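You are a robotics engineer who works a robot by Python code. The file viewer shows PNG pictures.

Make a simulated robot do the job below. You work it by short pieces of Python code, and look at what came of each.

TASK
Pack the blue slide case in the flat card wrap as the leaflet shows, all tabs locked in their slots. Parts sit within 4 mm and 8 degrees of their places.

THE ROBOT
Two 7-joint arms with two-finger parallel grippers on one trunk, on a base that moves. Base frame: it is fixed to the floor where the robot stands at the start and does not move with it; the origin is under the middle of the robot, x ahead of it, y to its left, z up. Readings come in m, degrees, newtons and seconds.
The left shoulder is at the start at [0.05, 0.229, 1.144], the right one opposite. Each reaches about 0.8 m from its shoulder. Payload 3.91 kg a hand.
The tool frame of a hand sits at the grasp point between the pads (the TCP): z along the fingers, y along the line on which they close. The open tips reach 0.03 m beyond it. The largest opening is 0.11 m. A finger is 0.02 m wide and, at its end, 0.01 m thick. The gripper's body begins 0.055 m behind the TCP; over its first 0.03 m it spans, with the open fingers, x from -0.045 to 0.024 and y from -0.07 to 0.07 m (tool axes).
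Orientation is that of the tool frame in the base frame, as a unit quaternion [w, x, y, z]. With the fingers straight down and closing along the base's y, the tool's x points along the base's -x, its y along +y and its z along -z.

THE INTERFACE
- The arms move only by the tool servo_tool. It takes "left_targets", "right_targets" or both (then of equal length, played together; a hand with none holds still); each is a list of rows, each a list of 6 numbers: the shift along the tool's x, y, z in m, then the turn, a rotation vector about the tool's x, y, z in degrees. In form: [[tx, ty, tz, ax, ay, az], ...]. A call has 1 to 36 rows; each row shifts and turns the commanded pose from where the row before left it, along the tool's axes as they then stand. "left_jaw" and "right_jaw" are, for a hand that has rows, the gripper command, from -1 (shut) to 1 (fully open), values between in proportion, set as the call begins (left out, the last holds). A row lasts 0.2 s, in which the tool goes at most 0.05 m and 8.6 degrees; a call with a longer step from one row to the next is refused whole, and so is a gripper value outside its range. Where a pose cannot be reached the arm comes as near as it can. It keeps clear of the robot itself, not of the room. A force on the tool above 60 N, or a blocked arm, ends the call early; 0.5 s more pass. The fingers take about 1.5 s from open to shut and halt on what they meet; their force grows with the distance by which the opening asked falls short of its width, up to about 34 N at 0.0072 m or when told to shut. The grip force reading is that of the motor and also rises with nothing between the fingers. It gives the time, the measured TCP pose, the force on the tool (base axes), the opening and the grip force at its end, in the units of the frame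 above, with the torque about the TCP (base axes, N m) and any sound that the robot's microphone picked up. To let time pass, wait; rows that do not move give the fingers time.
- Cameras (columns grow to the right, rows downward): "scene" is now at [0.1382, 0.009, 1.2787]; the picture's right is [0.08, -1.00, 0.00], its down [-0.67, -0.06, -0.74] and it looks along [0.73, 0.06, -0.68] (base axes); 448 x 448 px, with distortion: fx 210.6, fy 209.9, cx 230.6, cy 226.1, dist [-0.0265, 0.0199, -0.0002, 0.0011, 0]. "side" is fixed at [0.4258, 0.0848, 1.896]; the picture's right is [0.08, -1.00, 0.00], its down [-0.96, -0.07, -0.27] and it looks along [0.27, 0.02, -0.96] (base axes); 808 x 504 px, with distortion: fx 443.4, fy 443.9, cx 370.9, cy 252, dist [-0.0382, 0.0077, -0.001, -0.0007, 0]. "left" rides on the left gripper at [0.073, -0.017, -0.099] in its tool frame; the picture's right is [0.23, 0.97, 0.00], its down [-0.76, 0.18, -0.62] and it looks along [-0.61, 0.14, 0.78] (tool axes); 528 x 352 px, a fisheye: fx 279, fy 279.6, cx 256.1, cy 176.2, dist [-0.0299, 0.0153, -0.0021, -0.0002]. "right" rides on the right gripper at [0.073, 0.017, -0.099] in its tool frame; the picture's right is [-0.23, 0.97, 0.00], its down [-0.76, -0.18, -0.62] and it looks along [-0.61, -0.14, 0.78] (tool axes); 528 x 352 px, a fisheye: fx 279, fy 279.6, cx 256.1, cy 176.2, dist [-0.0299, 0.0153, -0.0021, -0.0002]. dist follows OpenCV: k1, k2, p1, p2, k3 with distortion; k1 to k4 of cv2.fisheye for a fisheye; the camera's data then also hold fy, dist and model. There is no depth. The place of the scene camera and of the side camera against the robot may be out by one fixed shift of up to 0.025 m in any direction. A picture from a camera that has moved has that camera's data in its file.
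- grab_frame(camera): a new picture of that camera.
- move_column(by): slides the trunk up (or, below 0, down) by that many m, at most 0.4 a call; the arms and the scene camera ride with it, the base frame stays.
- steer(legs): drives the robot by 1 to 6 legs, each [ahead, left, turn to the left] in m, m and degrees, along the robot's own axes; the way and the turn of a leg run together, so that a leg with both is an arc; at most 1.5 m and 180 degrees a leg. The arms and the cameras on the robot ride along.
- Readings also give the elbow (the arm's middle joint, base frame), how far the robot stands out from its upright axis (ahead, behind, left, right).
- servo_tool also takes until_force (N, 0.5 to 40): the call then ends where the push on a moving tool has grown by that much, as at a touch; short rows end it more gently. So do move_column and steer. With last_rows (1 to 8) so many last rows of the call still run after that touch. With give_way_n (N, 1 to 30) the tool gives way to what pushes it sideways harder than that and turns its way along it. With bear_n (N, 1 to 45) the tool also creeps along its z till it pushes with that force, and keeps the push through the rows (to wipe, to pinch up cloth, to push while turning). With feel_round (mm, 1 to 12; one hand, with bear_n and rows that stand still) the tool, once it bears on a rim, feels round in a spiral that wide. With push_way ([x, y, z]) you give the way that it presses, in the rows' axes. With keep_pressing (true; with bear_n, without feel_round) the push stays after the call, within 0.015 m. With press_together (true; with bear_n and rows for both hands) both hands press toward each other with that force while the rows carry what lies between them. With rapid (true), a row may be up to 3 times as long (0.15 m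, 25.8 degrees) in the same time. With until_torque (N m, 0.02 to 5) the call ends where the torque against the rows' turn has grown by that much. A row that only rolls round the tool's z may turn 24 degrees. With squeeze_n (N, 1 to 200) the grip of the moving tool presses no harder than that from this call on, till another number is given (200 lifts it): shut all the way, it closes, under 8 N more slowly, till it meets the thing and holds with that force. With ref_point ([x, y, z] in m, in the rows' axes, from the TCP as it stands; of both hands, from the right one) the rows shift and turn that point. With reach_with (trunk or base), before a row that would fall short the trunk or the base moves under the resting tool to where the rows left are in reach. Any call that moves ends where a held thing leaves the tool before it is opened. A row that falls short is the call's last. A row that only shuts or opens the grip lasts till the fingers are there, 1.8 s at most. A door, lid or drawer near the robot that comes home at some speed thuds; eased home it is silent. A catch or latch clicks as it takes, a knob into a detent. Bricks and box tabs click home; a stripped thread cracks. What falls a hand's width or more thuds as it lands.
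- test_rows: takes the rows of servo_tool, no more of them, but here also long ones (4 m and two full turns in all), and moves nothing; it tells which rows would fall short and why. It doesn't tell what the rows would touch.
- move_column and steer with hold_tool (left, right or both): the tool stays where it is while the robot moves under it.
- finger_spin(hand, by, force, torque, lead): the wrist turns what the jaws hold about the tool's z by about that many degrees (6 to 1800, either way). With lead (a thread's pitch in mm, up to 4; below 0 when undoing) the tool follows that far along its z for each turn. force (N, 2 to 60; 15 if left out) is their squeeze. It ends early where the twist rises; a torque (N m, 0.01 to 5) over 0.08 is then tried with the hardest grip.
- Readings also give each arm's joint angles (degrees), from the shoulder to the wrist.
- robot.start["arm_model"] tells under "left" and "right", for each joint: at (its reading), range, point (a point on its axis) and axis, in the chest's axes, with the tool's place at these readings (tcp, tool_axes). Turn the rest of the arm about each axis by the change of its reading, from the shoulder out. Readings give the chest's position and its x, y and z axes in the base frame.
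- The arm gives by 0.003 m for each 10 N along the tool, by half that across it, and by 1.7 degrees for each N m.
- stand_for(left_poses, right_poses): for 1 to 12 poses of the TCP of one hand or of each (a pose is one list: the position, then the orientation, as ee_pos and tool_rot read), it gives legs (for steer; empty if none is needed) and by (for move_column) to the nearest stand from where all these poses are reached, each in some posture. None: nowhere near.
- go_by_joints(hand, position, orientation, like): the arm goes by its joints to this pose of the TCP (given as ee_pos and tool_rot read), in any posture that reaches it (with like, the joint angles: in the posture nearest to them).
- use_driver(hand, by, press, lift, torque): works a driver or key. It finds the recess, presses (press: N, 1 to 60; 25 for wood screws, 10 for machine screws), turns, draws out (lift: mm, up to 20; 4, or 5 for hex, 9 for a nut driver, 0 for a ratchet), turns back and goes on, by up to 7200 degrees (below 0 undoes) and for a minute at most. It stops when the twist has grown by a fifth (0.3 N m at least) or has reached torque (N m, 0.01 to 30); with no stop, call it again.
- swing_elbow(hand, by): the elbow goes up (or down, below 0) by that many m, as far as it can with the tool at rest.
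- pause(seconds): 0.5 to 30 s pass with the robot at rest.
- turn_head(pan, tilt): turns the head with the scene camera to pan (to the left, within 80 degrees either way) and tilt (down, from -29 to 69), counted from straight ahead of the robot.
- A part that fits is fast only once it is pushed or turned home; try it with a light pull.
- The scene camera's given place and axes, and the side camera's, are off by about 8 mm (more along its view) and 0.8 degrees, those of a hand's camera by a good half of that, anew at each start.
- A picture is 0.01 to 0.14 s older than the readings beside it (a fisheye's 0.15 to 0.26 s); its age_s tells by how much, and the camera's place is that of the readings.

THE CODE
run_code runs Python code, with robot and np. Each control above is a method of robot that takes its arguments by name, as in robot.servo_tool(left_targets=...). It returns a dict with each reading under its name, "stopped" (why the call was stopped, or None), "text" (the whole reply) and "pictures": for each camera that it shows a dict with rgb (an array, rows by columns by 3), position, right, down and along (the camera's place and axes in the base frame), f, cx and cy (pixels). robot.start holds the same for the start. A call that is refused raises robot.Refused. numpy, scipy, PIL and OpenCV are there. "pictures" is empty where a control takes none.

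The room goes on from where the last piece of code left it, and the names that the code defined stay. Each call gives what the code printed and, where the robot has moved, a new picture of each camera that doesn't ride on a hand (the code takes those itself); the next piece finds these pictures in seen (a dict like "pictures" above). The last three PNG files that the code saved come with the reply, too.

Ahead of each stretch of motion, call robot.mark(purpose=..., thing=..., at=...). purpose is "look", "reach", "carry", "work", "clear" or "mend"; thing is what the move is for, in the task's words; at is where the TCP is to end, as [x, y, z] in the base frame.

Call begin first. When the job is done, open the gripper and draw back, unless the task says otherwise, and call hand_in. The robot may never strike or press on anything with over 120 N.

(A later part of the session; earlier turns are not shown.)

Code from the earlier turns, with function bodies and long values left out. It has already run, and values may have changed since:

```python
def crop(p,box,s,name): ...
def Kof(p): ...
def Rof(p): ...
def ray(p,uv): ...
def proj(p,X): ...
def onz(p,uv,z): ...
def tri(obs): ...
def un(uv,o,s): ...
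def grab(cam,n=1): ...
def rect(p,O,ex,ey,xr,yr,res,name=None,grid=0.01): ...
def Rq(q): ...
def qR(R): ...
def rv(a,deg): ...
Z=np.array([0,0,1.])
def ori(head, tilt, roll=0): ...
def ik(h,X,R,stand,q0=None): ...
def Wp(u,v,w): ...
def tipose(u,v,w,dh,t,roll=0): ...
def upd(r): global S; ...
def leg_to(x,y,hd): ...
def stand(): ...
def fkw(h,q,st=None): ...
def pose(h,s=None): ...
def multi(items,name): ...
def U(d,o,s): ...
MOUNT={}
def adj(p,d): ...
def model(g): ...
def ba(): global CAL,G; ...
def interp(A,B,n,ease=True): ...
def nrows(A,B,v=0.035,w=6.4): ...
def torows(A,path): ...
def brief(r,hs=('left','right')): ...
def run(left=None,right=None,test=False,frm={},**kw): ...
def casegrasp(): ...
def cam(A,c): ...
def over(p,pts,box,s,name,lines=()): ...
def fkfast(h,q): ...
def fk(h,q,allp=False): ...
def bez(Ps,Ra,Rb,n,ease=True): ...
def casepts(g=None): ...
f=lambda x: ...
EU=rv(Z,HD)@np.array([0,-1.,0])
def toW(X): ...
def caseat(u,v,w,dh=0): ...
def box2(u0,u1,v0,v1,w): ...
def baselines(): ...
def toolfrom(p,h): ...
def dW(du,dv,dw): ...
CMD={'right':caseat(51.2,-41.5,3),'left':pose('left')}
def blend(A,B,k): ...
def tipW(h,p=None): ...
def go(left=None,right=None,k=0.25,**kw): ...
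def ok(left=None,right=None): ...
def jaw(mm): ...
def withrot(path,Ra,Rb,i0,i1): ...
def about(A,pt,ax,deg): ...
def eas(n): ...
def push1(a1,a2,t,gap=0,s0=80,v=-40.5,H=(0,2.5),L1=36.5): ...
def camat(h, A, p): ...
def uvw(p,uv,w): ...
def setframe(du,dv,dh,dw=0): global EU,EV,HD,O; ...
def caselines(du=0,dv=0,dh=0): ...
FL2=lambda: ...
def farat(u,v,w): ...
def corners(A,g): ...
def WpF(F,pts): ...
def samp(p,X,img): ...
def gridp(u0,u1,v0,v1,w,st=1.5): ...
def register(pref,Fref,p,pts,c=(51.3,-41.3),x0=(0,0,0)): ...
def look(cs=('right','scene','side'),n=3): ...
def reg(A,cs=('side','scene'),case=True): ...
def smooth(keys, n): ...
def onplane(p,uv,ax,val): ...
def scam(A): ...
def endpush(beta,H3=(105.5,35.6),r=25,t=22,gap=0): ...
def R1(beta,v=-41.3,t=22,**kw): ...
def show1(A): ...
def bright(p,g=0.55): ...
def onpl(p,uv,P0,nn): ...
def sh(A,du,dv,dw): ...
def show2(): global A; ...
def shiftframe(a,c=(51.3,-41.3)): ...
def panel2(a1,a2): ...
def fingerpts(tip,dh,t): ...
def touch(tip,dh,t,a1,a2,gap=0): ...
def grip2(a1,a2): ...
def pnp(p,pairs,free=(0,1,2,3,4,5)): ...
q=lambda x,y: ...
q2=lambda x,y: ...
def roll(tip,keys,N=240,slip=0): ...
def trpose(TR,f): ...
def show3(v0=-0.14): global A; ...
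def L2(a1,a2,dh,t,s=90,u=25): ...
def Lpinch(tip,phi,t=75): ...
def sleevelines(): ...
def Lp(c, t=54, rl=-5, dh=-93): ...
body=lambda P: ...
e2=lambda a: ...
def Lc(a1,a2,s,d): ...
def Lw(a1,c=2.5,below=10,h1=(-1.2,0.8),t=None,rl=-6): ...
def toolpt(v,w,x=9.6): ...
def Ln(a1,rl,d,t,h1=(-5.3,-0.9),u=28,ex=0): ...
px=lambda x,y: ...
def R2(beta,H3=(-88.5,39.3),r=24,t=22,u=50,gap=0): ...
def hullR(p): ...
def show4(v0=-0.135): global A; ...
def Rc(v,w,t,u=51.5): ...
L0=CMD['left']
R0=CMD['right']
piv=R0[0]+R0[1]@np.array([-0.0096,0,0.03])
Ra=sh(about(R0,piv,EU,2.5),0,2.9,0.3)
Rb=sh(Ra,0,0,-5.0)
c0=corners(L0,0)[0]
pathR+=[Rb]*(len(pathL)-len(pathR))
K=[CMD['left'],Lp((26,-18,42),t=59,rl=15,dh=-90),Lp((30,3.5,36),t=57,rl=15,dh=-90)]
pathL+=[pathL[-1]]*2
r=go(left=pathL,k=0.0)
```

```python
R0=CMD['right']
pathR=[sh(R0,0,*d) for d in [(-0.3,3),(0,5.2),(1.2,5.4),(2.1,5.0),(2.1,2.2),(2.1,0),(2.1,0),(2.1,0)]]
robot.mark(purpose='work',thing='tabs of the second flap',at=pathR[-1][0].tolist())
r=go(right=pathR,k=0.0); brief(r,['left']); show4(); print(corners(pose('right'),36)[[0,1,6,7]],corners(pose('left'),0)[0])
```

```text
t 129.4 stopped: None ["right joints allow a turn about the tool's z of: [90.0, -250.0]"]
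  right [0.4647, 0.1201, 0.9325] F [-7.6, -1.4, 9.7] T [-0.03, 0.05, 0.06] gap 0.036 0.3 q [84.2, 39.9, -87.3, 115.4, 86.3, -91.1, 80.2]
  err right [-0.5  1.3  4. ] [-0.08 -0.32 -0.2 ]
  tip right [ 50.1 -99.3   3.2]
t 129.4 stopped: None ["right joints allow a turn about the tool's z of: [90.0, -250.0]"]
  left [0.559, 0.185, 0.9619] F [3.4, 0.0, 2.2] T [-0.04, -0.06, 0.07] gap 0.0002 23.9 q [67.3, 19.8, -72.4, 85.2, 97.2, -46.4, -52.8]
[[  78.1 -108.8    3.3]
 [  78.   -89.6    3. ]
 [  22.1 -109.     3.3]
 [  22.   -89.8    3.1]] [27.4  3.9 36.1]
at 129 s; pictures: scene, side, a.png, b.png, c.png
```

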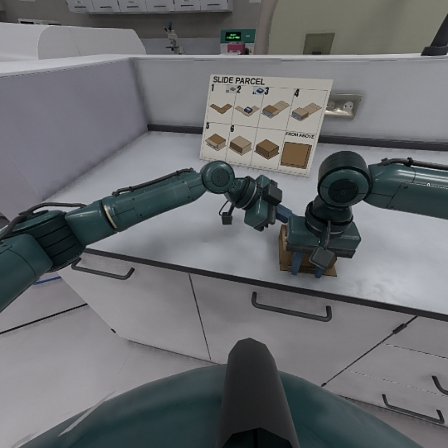

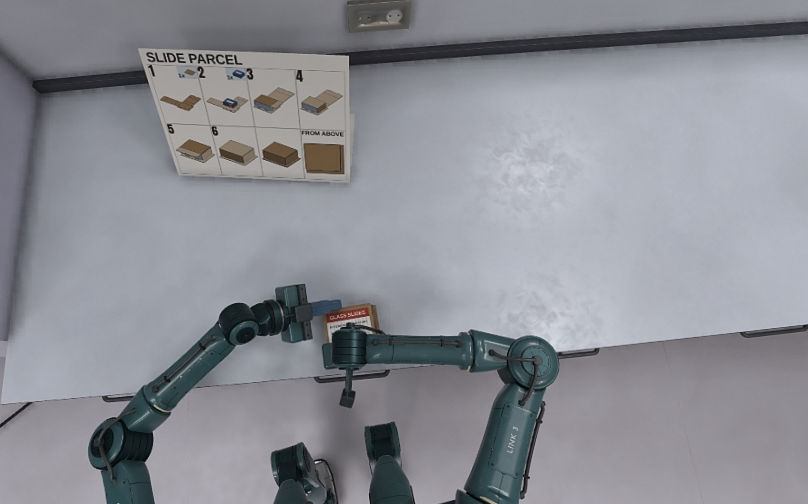

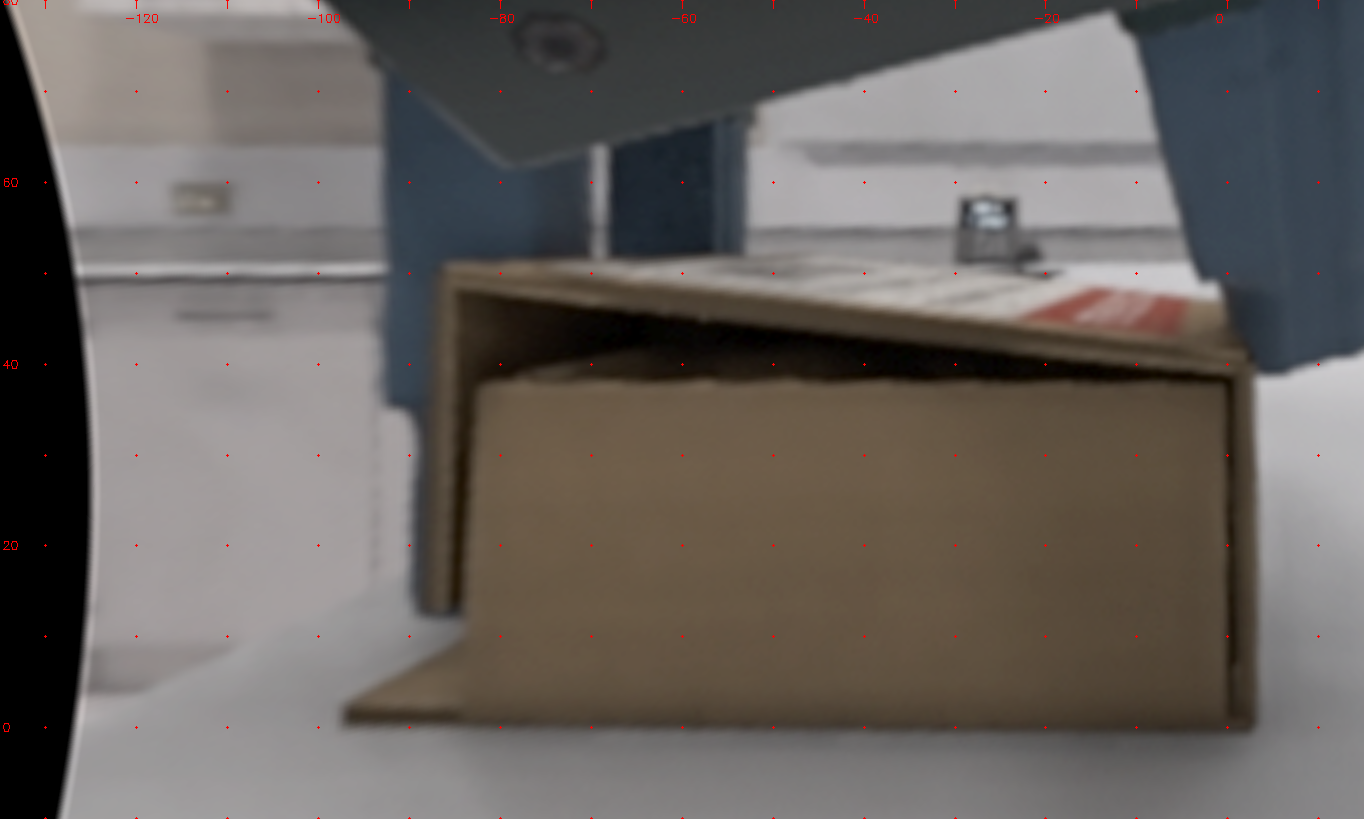

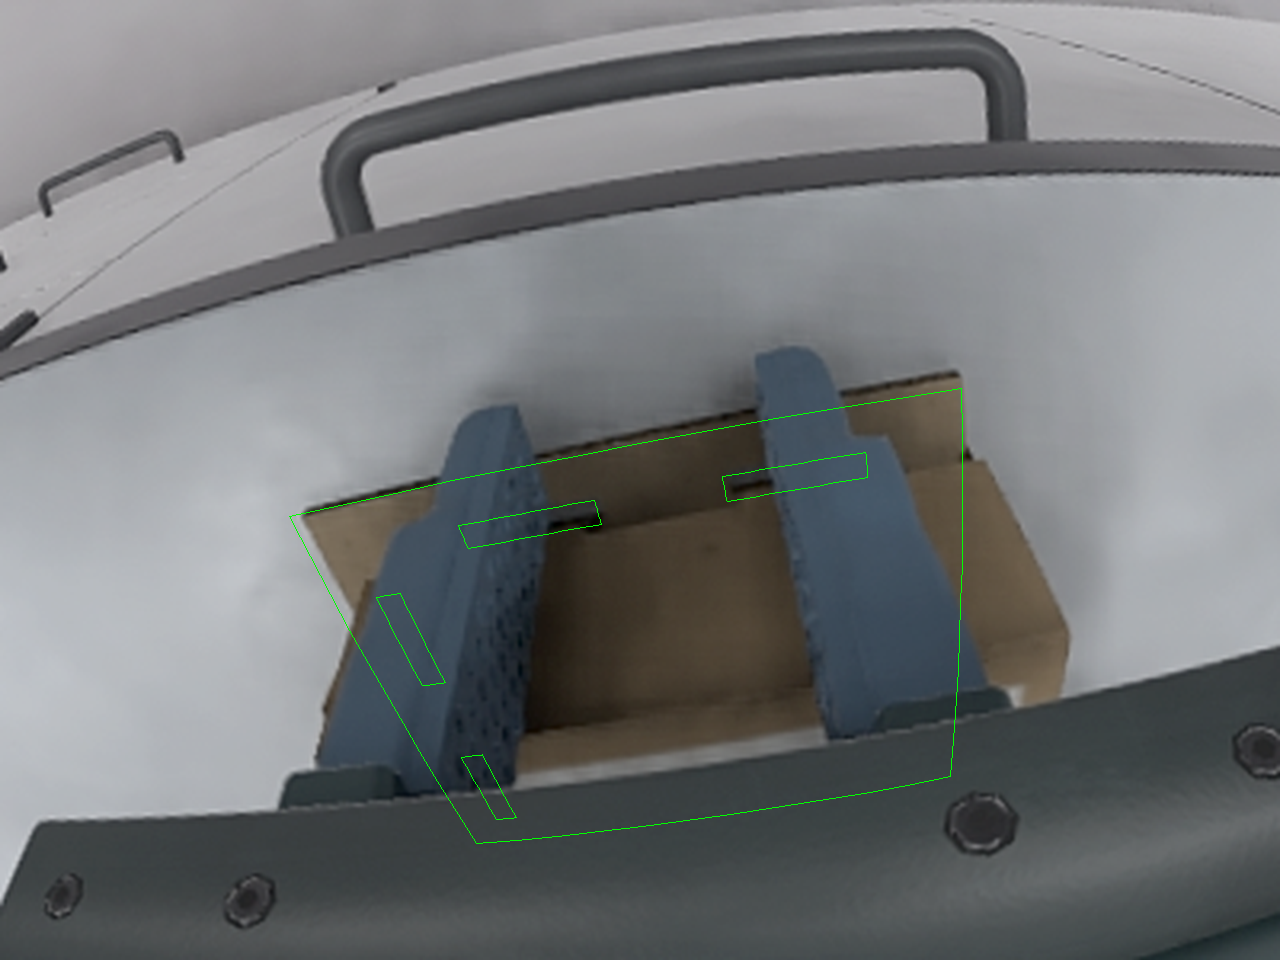

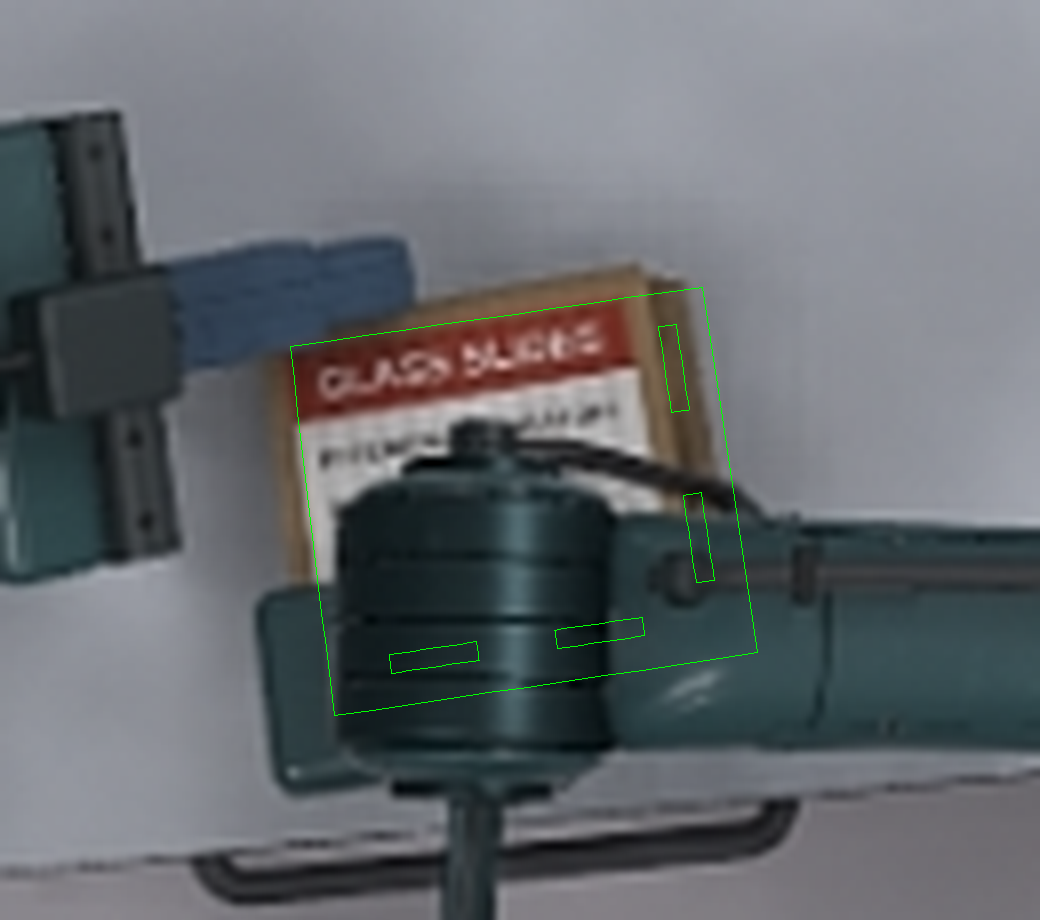

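```python
K=[CMD['left'],Lp((29.5,11,37.5),t=57,rl=15,dh=-90),Lp((28,12,46),t=57.5,rl=15,dh=-90),Lp((25,-2,57),t=59,rl=15,dh=-90),Lp((23,-28,56),t=60,rl=15,dh=-90),Lp((23,-40,43.5),t=60,rl=15,dh=-90)]
pathL=smooth(K,11); pathL+=[pathL[-1]]*2
print([tuple(corners(p,0)[0][1:].tolist()) for p in pathL])
if ok(pathL):
    robot.mark(purpose='reach',thing='top of the second flap',at=pathL[-1][0].tolist())
    r=go(left=pathL,k=0.0,until_force=15); brief(r,['right']); show4(); print(corners(pose('left'),0)[0])
```

```text
[(7.3, 36.0), (11.5, 38.9), (11.3, 46.6), (6.1, 53.0), (-2.6, 56.9), (-12.3, 58.8), (-21.4, 58.4), (-28.8, 55.7), (-34.2, 51.1), (-38.0, 46.6), (-40.5, 43.4), (-40.5, 43.4), (-40.5, 43.4)]
every row is in reach
t 133.4 stopped: None ["left joints allow a turn about the tool's z of: [120.0, -260.0]"]
  left [0.5155, 0.1817, 0.9677] F [1.5, 0.7, 3.6] T [-0.03, -0.02, 0.02] gap 0.0002 24.2 q [64.0, 25.6, -71.5, 96.8, 94.7, -43.6, -48.1]
  err left [ 1.   0.7 -0.1] [ 0.4   0.6  -0.34]
  tip left [ 27.2 -32.   53.6]
t 133.4 stopped: None ["left joints allow a turn about the tool's z of: [120.0, -260.0]"]
  right [0.4656, 0.1202, 0.9332] F [-3.3, 0.2, 10.0] T [0.0, 0.07, 0.02] gap 0.036 0.4 q [84.2, 39.9, -87.2, 115.3, 86.2, -91.1, 80.2]
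[ 22.3 -39.6  43.1]
at 133 s; pictures: scene, side, a.png, b.png, c.png
```

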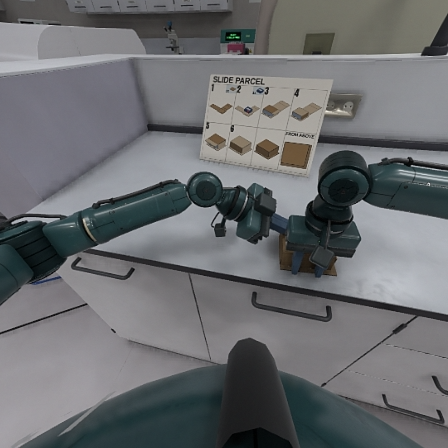

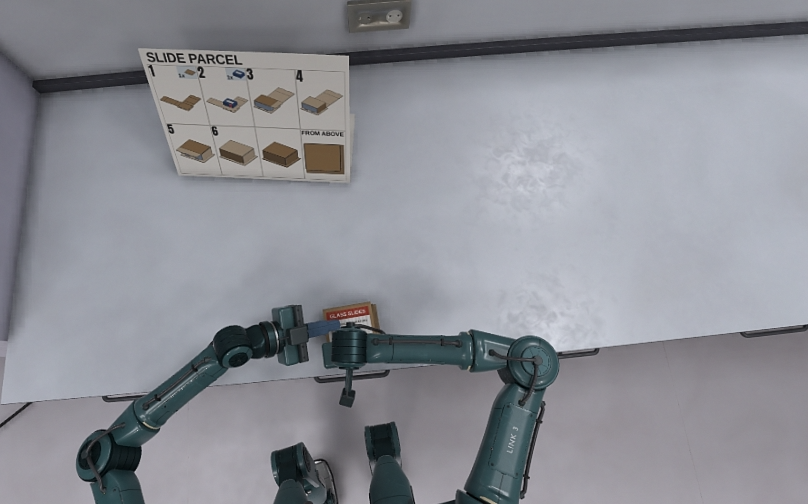

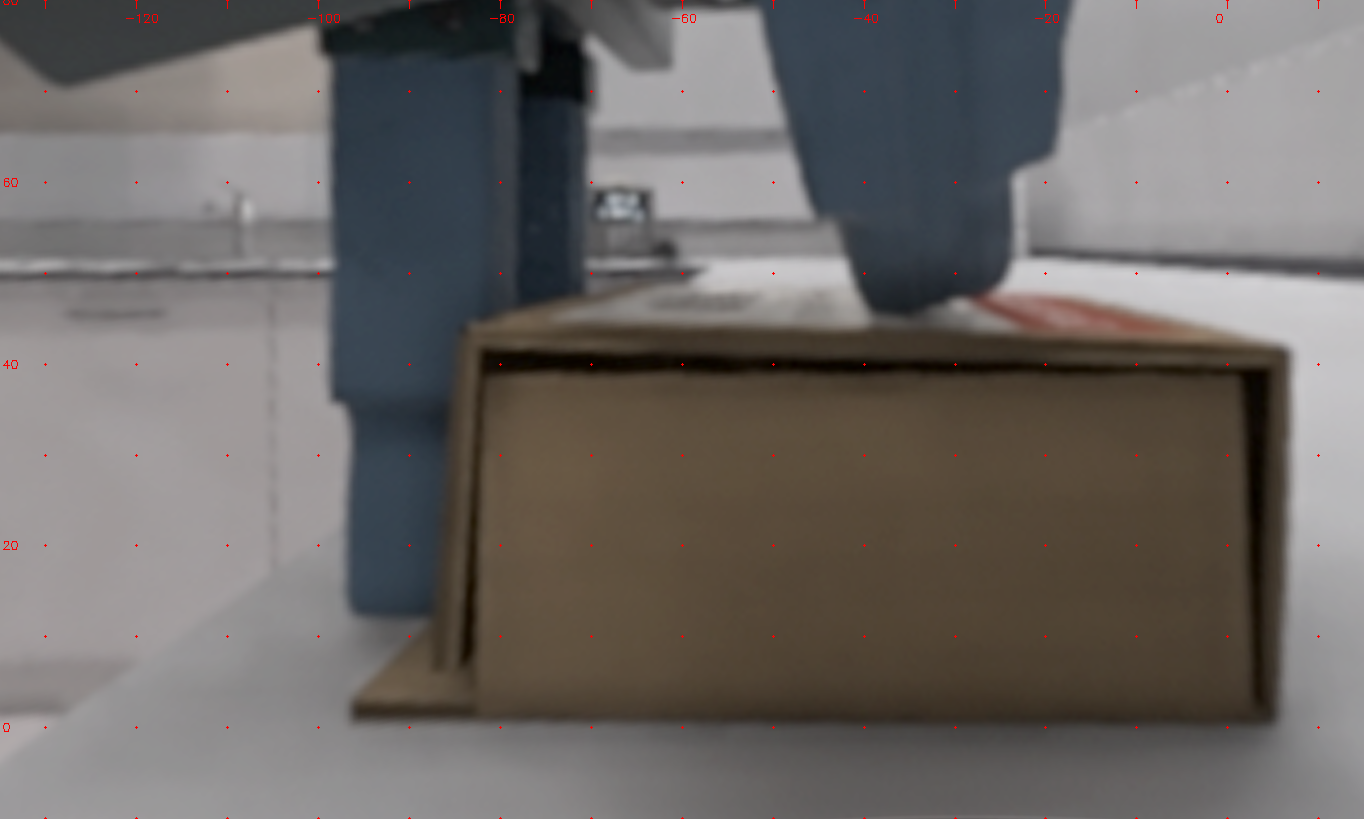

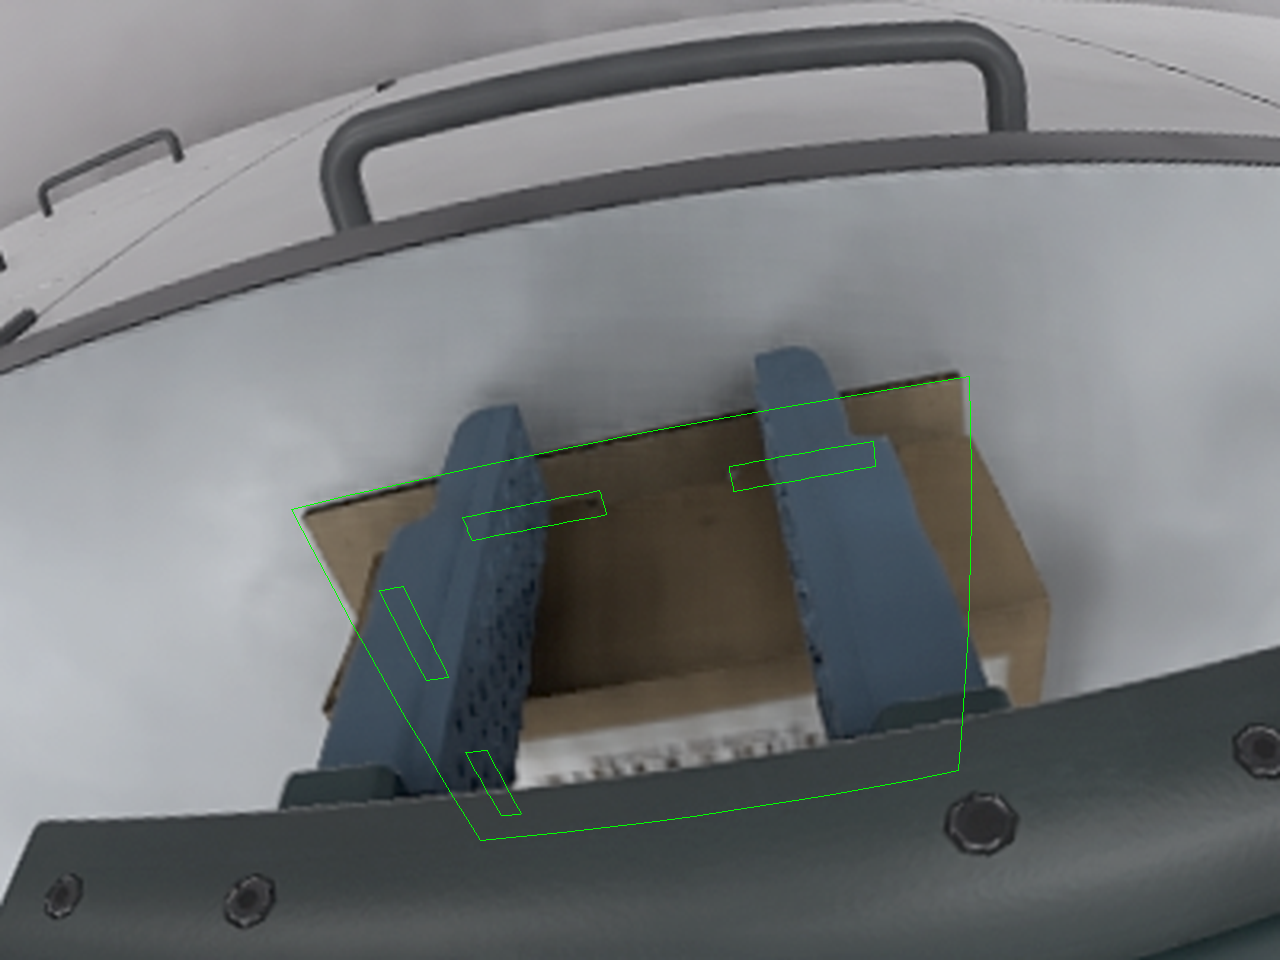

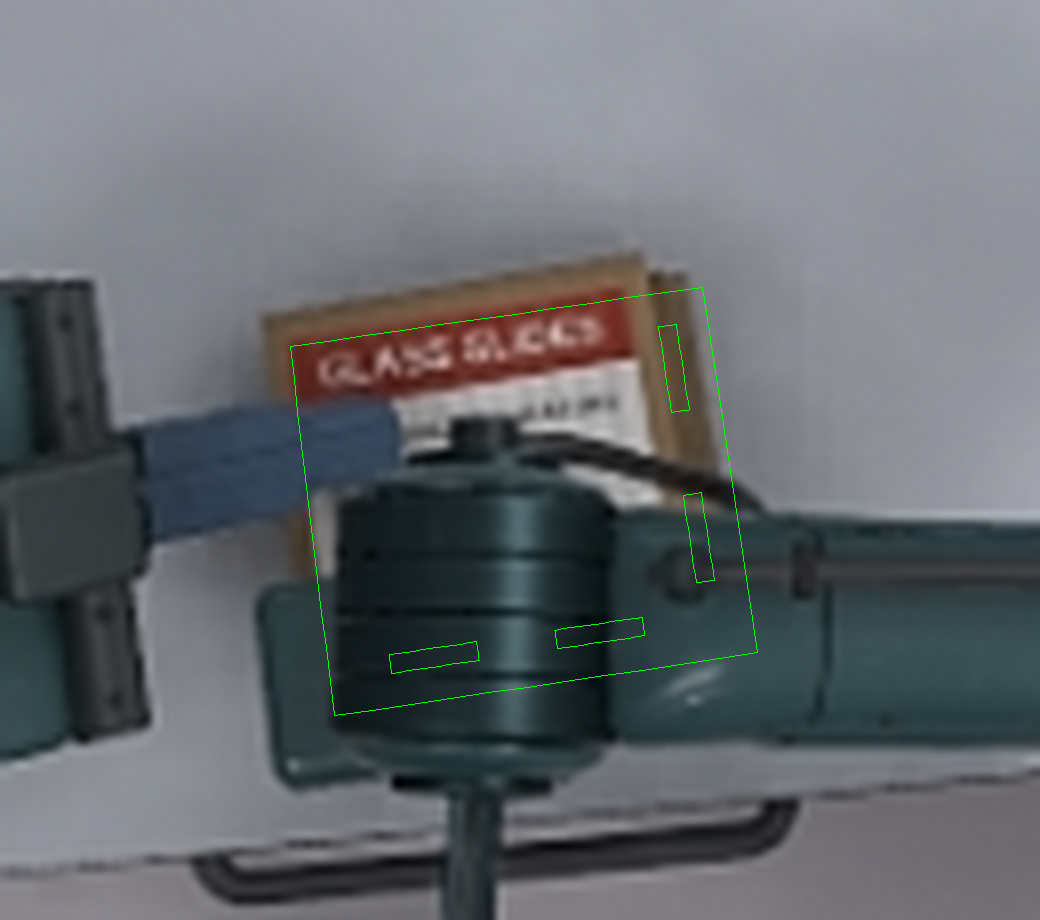

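```python
pathL=interp(CMD['left'],sh(CMD['left'],0,-2.5,-6.5),5); pathL+=[pathL[-1]]*2
robot.mark(purpose='work',thing='tabs of the second flap',at=pathL[-1][0].tolist())
r=go(left=pathL,k=0.0); brief(r,['right']); show4(); print(corners(pose('left'),0)[0])
```

```text
t 134.9 stopped: None ["left joints allow a turn about the tool's z of: [120.0, -260.0]"]
  left [0.5144, 0.1818, 0.9675] F [5.1, 2.6, 9.6] T [-0.14, -0.15, 0.14] gap 0.0002 23.9 q [64.3, 26.2, -72.7, 97.5, 94.7, -41.6, -48.0]
  err left [2.3 1.3 6.2] [-0.15  0.18 -0.02]
  tip left [ 27.  -32.8  53.6]
t 134.9 stopped: None ["left joints allow a turn about the tool's z of: [120.0, -260.0]"]
  right [0.4656, 0.1201, 0.9332] F [-3.7, -0.5, 9.9] T [-0.04, 0.03, -0.01] gap 0.0361 0.2 q [84.1, 39.9, -87.3, 115.2, 86.1, -91.0, 80.2]
[ 22.2 -40.3  43. ]
at 135 s; pictures: scene, side, a.png, b.png, c.png
```

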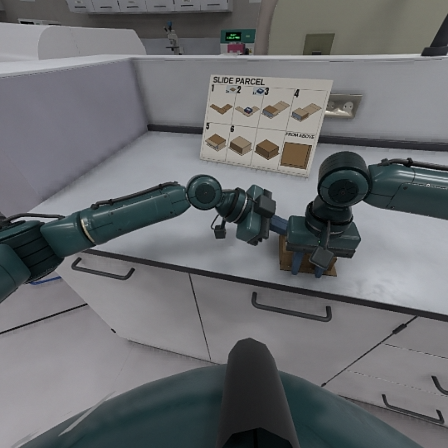

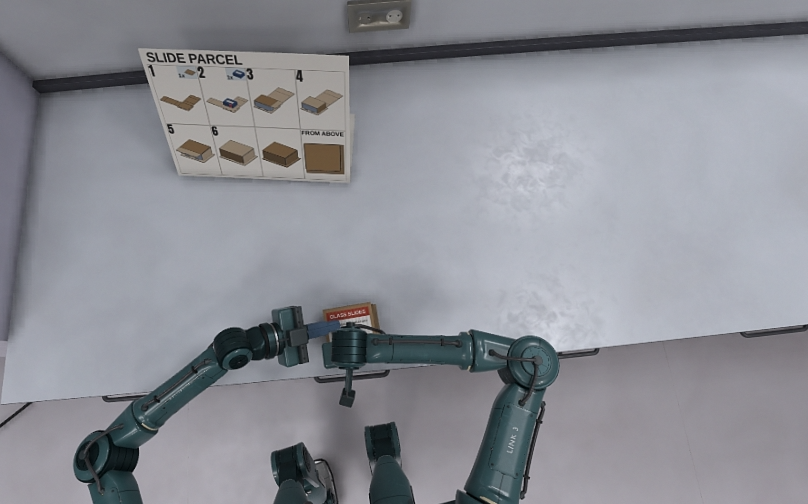

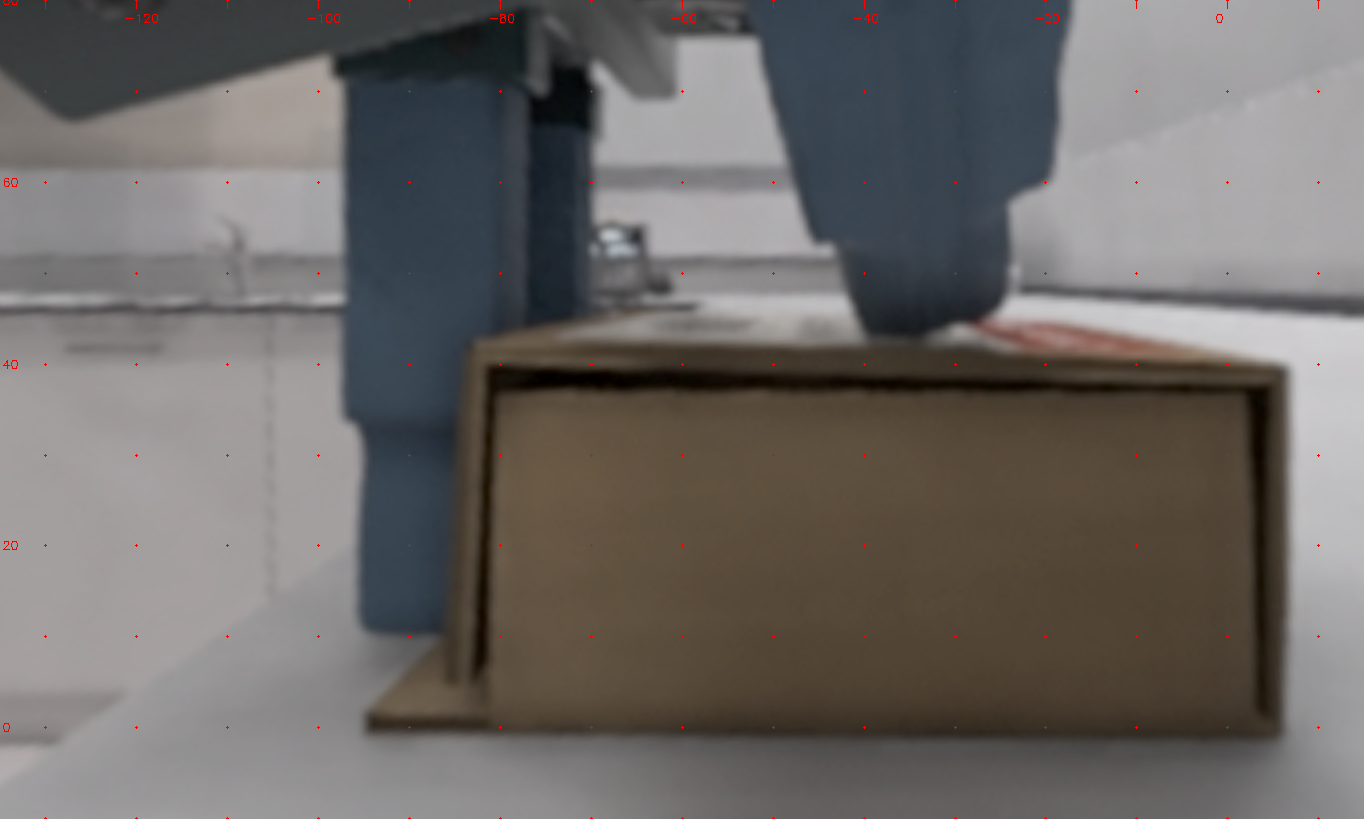

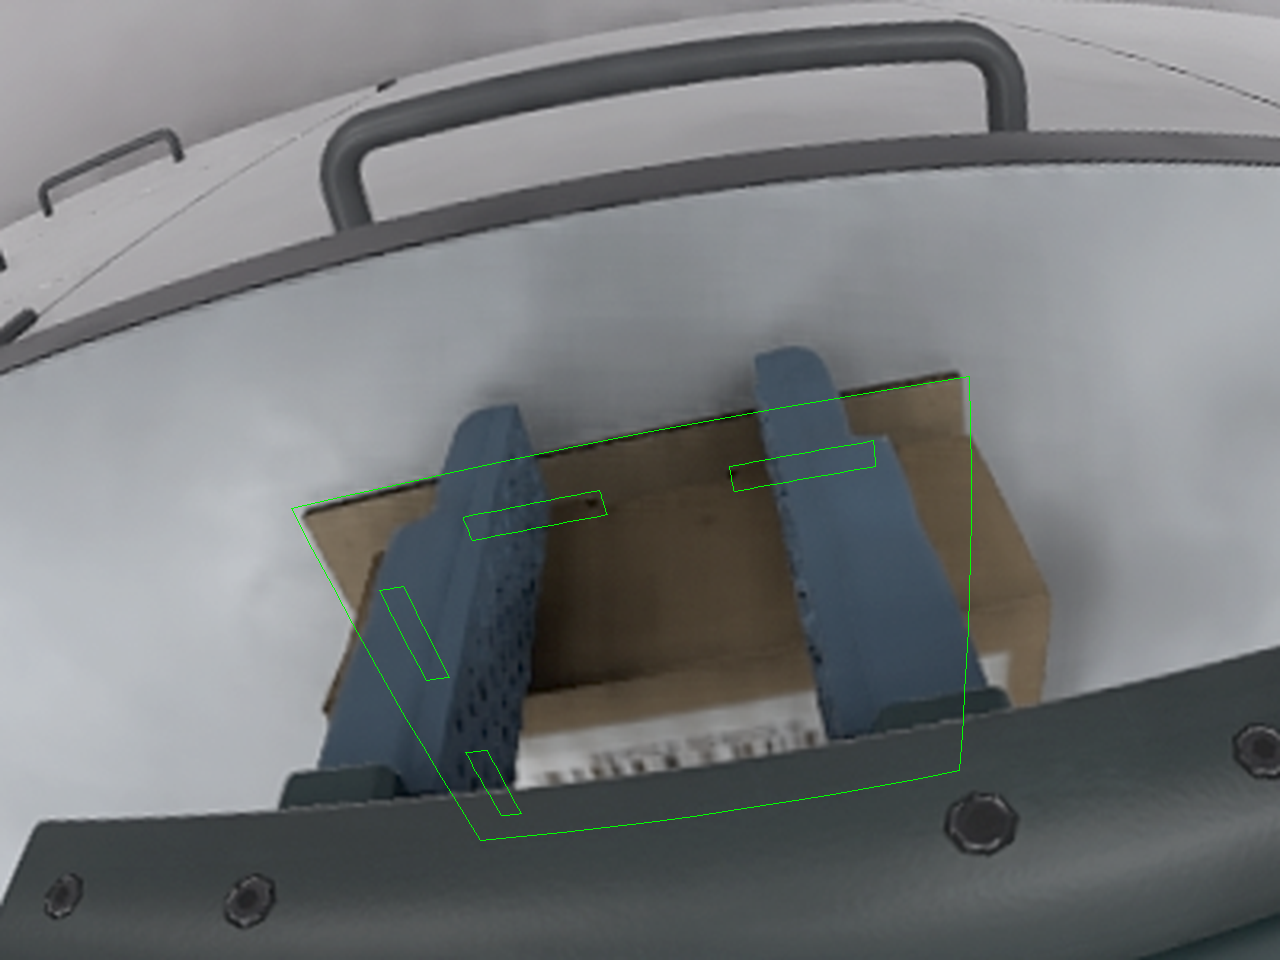

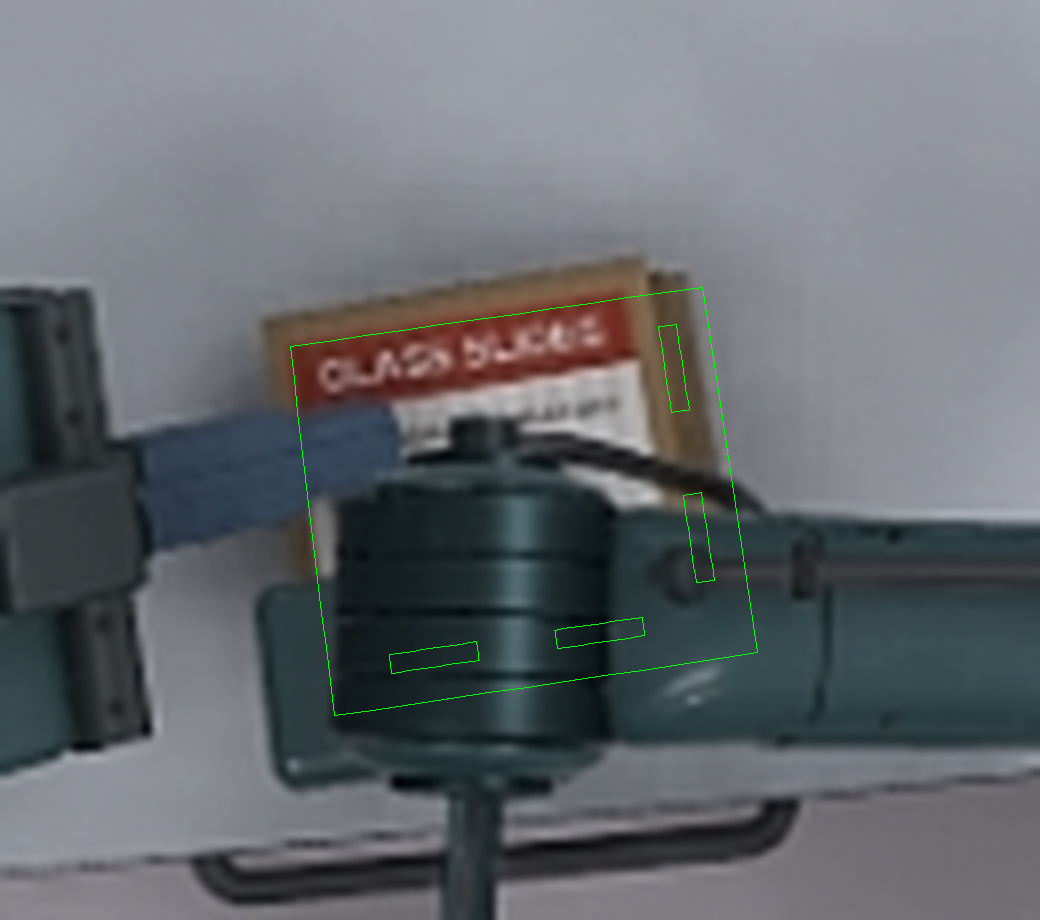

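```python
R0=CMD['right']
pathR=[sh(R0,0,*d) for d in [(0,2.7),(0.2,4.9),(1.2,5.1),(2.1,5.1),(2.8,5.0),(2.8,5.0),(2.8,5.0)]]
robot.mark(purpose='work',thing='tabs of the second flap',at=pathR[-1][0].tolist())
r=go(right=pathR,k=0.0); brief(r,['left']); show4(); print(corners(pose('right'),36)[[1,7]],corners(pose('left'),0)[0])
```

```text
t 136.4 stopped: None ["right joints allow a turn about the tool's z of: [90.0, -250.0]"]
  right [0.4661, 0.1202, 0.9335] F [-7.1, -2.6, 2.1] T [0.0, 0.15, 0.16] gap 0.0357 0.0 q [84.1, 39.7, -87.2, 114.8, 86.6, -91.2, 79.6]
  err right [-1.9  0.8 -0. ] [ 0.11  0.05 -0.33]
  tip right [ 50.4 -98.1   4.2]
t 136.4 stopped: None ["right joints allow a turn about the tool's z of: [90.0, -250.0]"]
  left [0.5143, 0.1817, 0.9675] F [4.6, 3.6, 11.0] T [-0.17, -0.13, 0.11] gap 0.0002 23.6 q [64.3, 26.2, -72.7, 97.5, 94.7, -41.6, -48.0]
[[ 78.3 -88.4   4.1]
 [ 22.3 -88.7   4. ]] [ 22.2 -40.5  43. ]
at 136 s; pictures: scene, side, a.png, b.png, c.png
```

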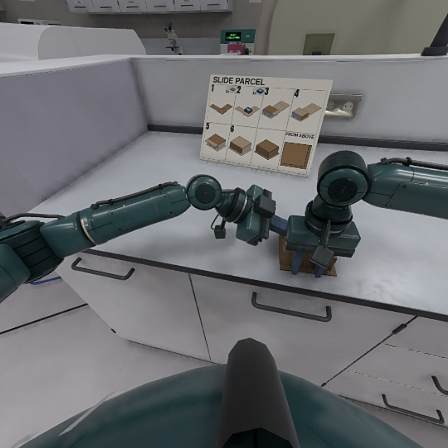

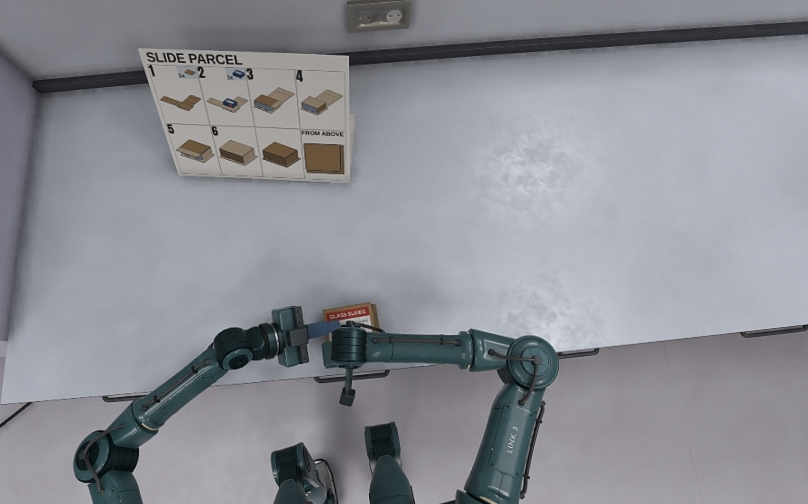

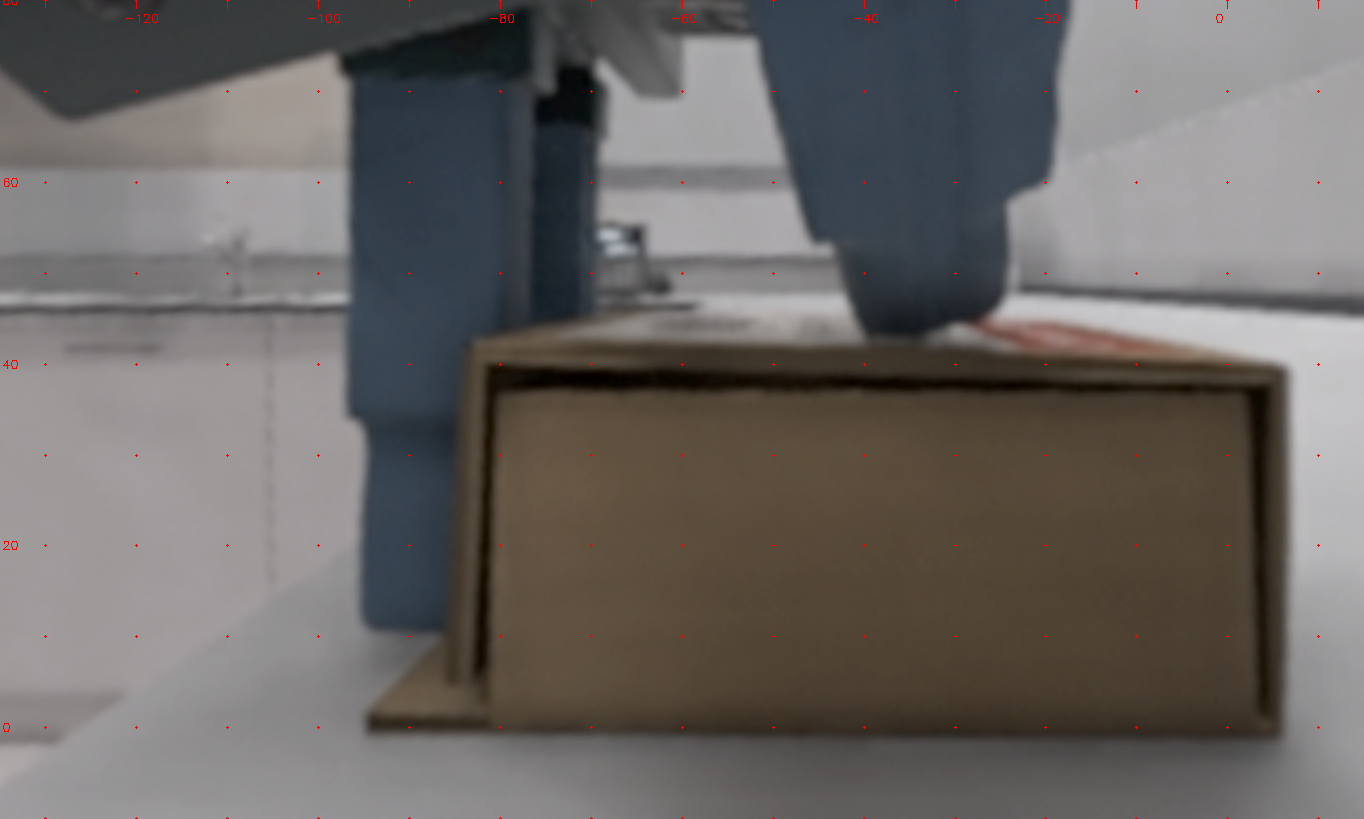

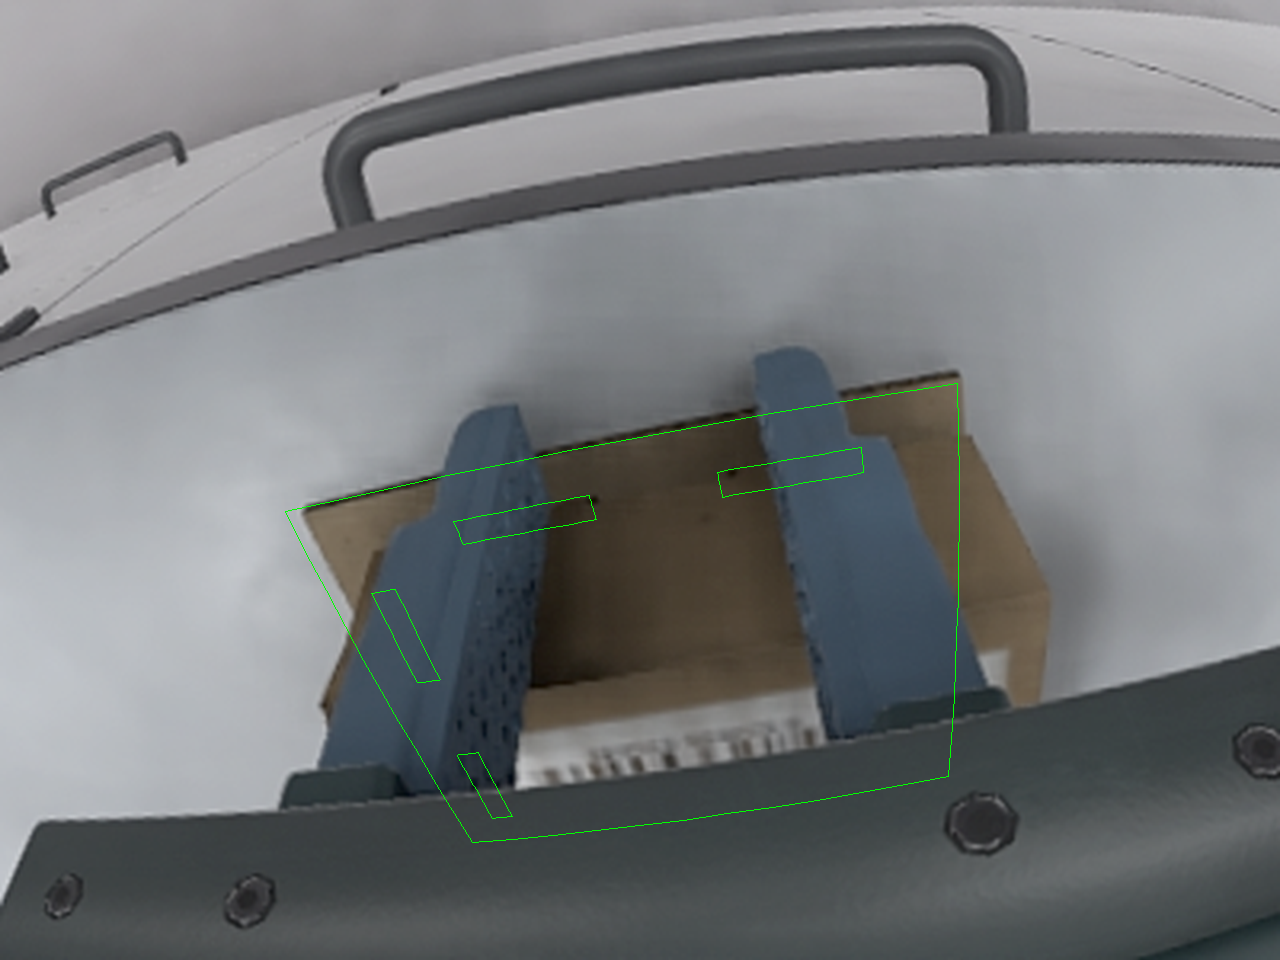

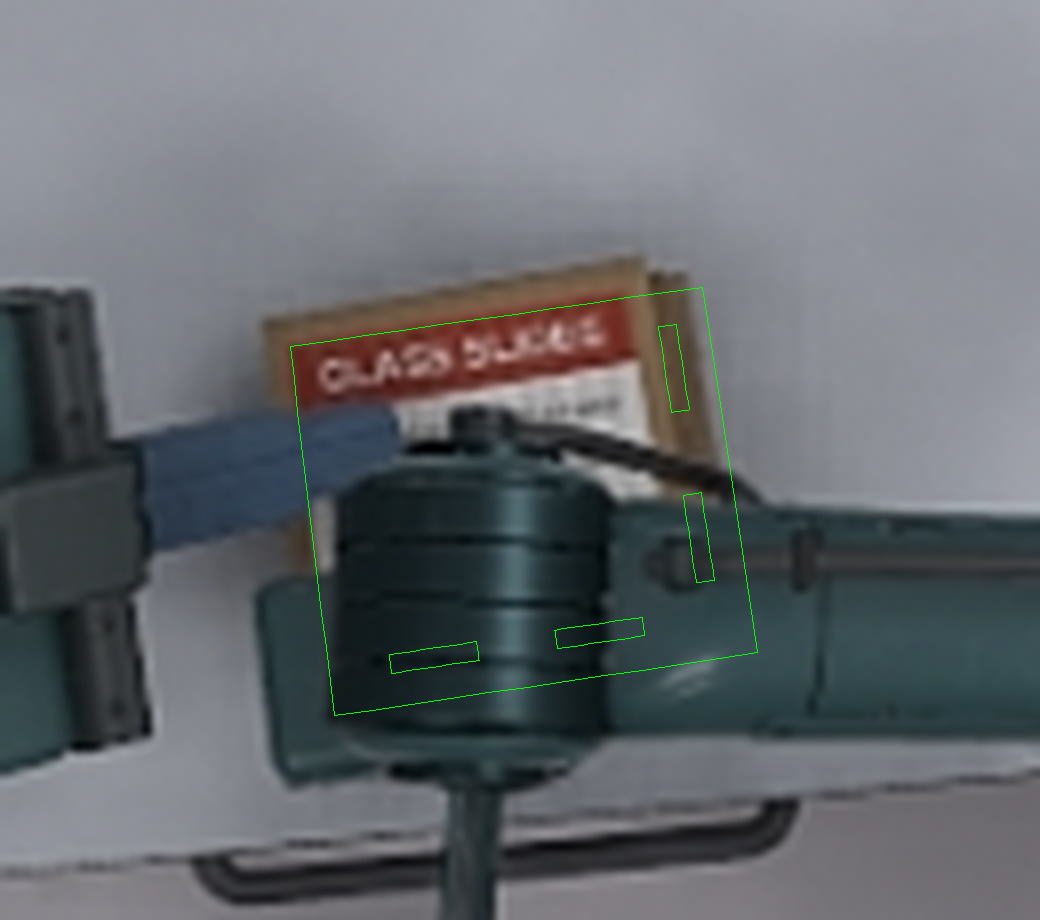

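```python
R0=CMD['right']; Q=about(sh(R0,0,2.3,0.3),R0[0],Z,-0.5)
pathR=interp(R0,Q,4)+[Q]*2
robot.mark(purpose='work',thing='tabs of the second flap',at=pathR[-1][0].tolist())
r=go(right=pathR,k=0.0); brief(r,['left']); show4(); print(corners(pose('right'),36)[[1,7]],corners(pose('left'),0)[0])
```

```text
t 137.7 stopped: None ["right joints allow a turn about the tool's z of: [90.0, -250.0]", 'heard: click, click']
  right [0.4695, 0.1203, 0.9339] F [-9.5, -0.3, 0.6] T [-0.05, 0.05, 0.23] gap 0.0359 0.3 q [84.1, 39.7, -87.2, 114.5, 86.5, -91.2, 79.7]
  err right [-0.7  0.4  0.1] [ 0.02 -0.08 -0.59]
  tip right [ 51.  -94.7   4.6]
t 137.7 stopped: None ["right joints allow a turn about the tool's z of: [90.0, -250.0]", 'heard: click, click']
  left [0.5135, 0.1827, 0.9659] F [6.0, 0.6, 10.5] T [-0.18, -0.16, 0.2] gap 0.0002 23.6 q [64.3, 26.2, -72.8, 97.5, 94.6, -41.6, -47.9]
[[ 79.  -85.1   4.4]
 [ 23.  -85.2   4.4]] [ 21.1 -41.   41.4]
at 138 s; pictures: scene, side, a.png, b.png, c.png
```

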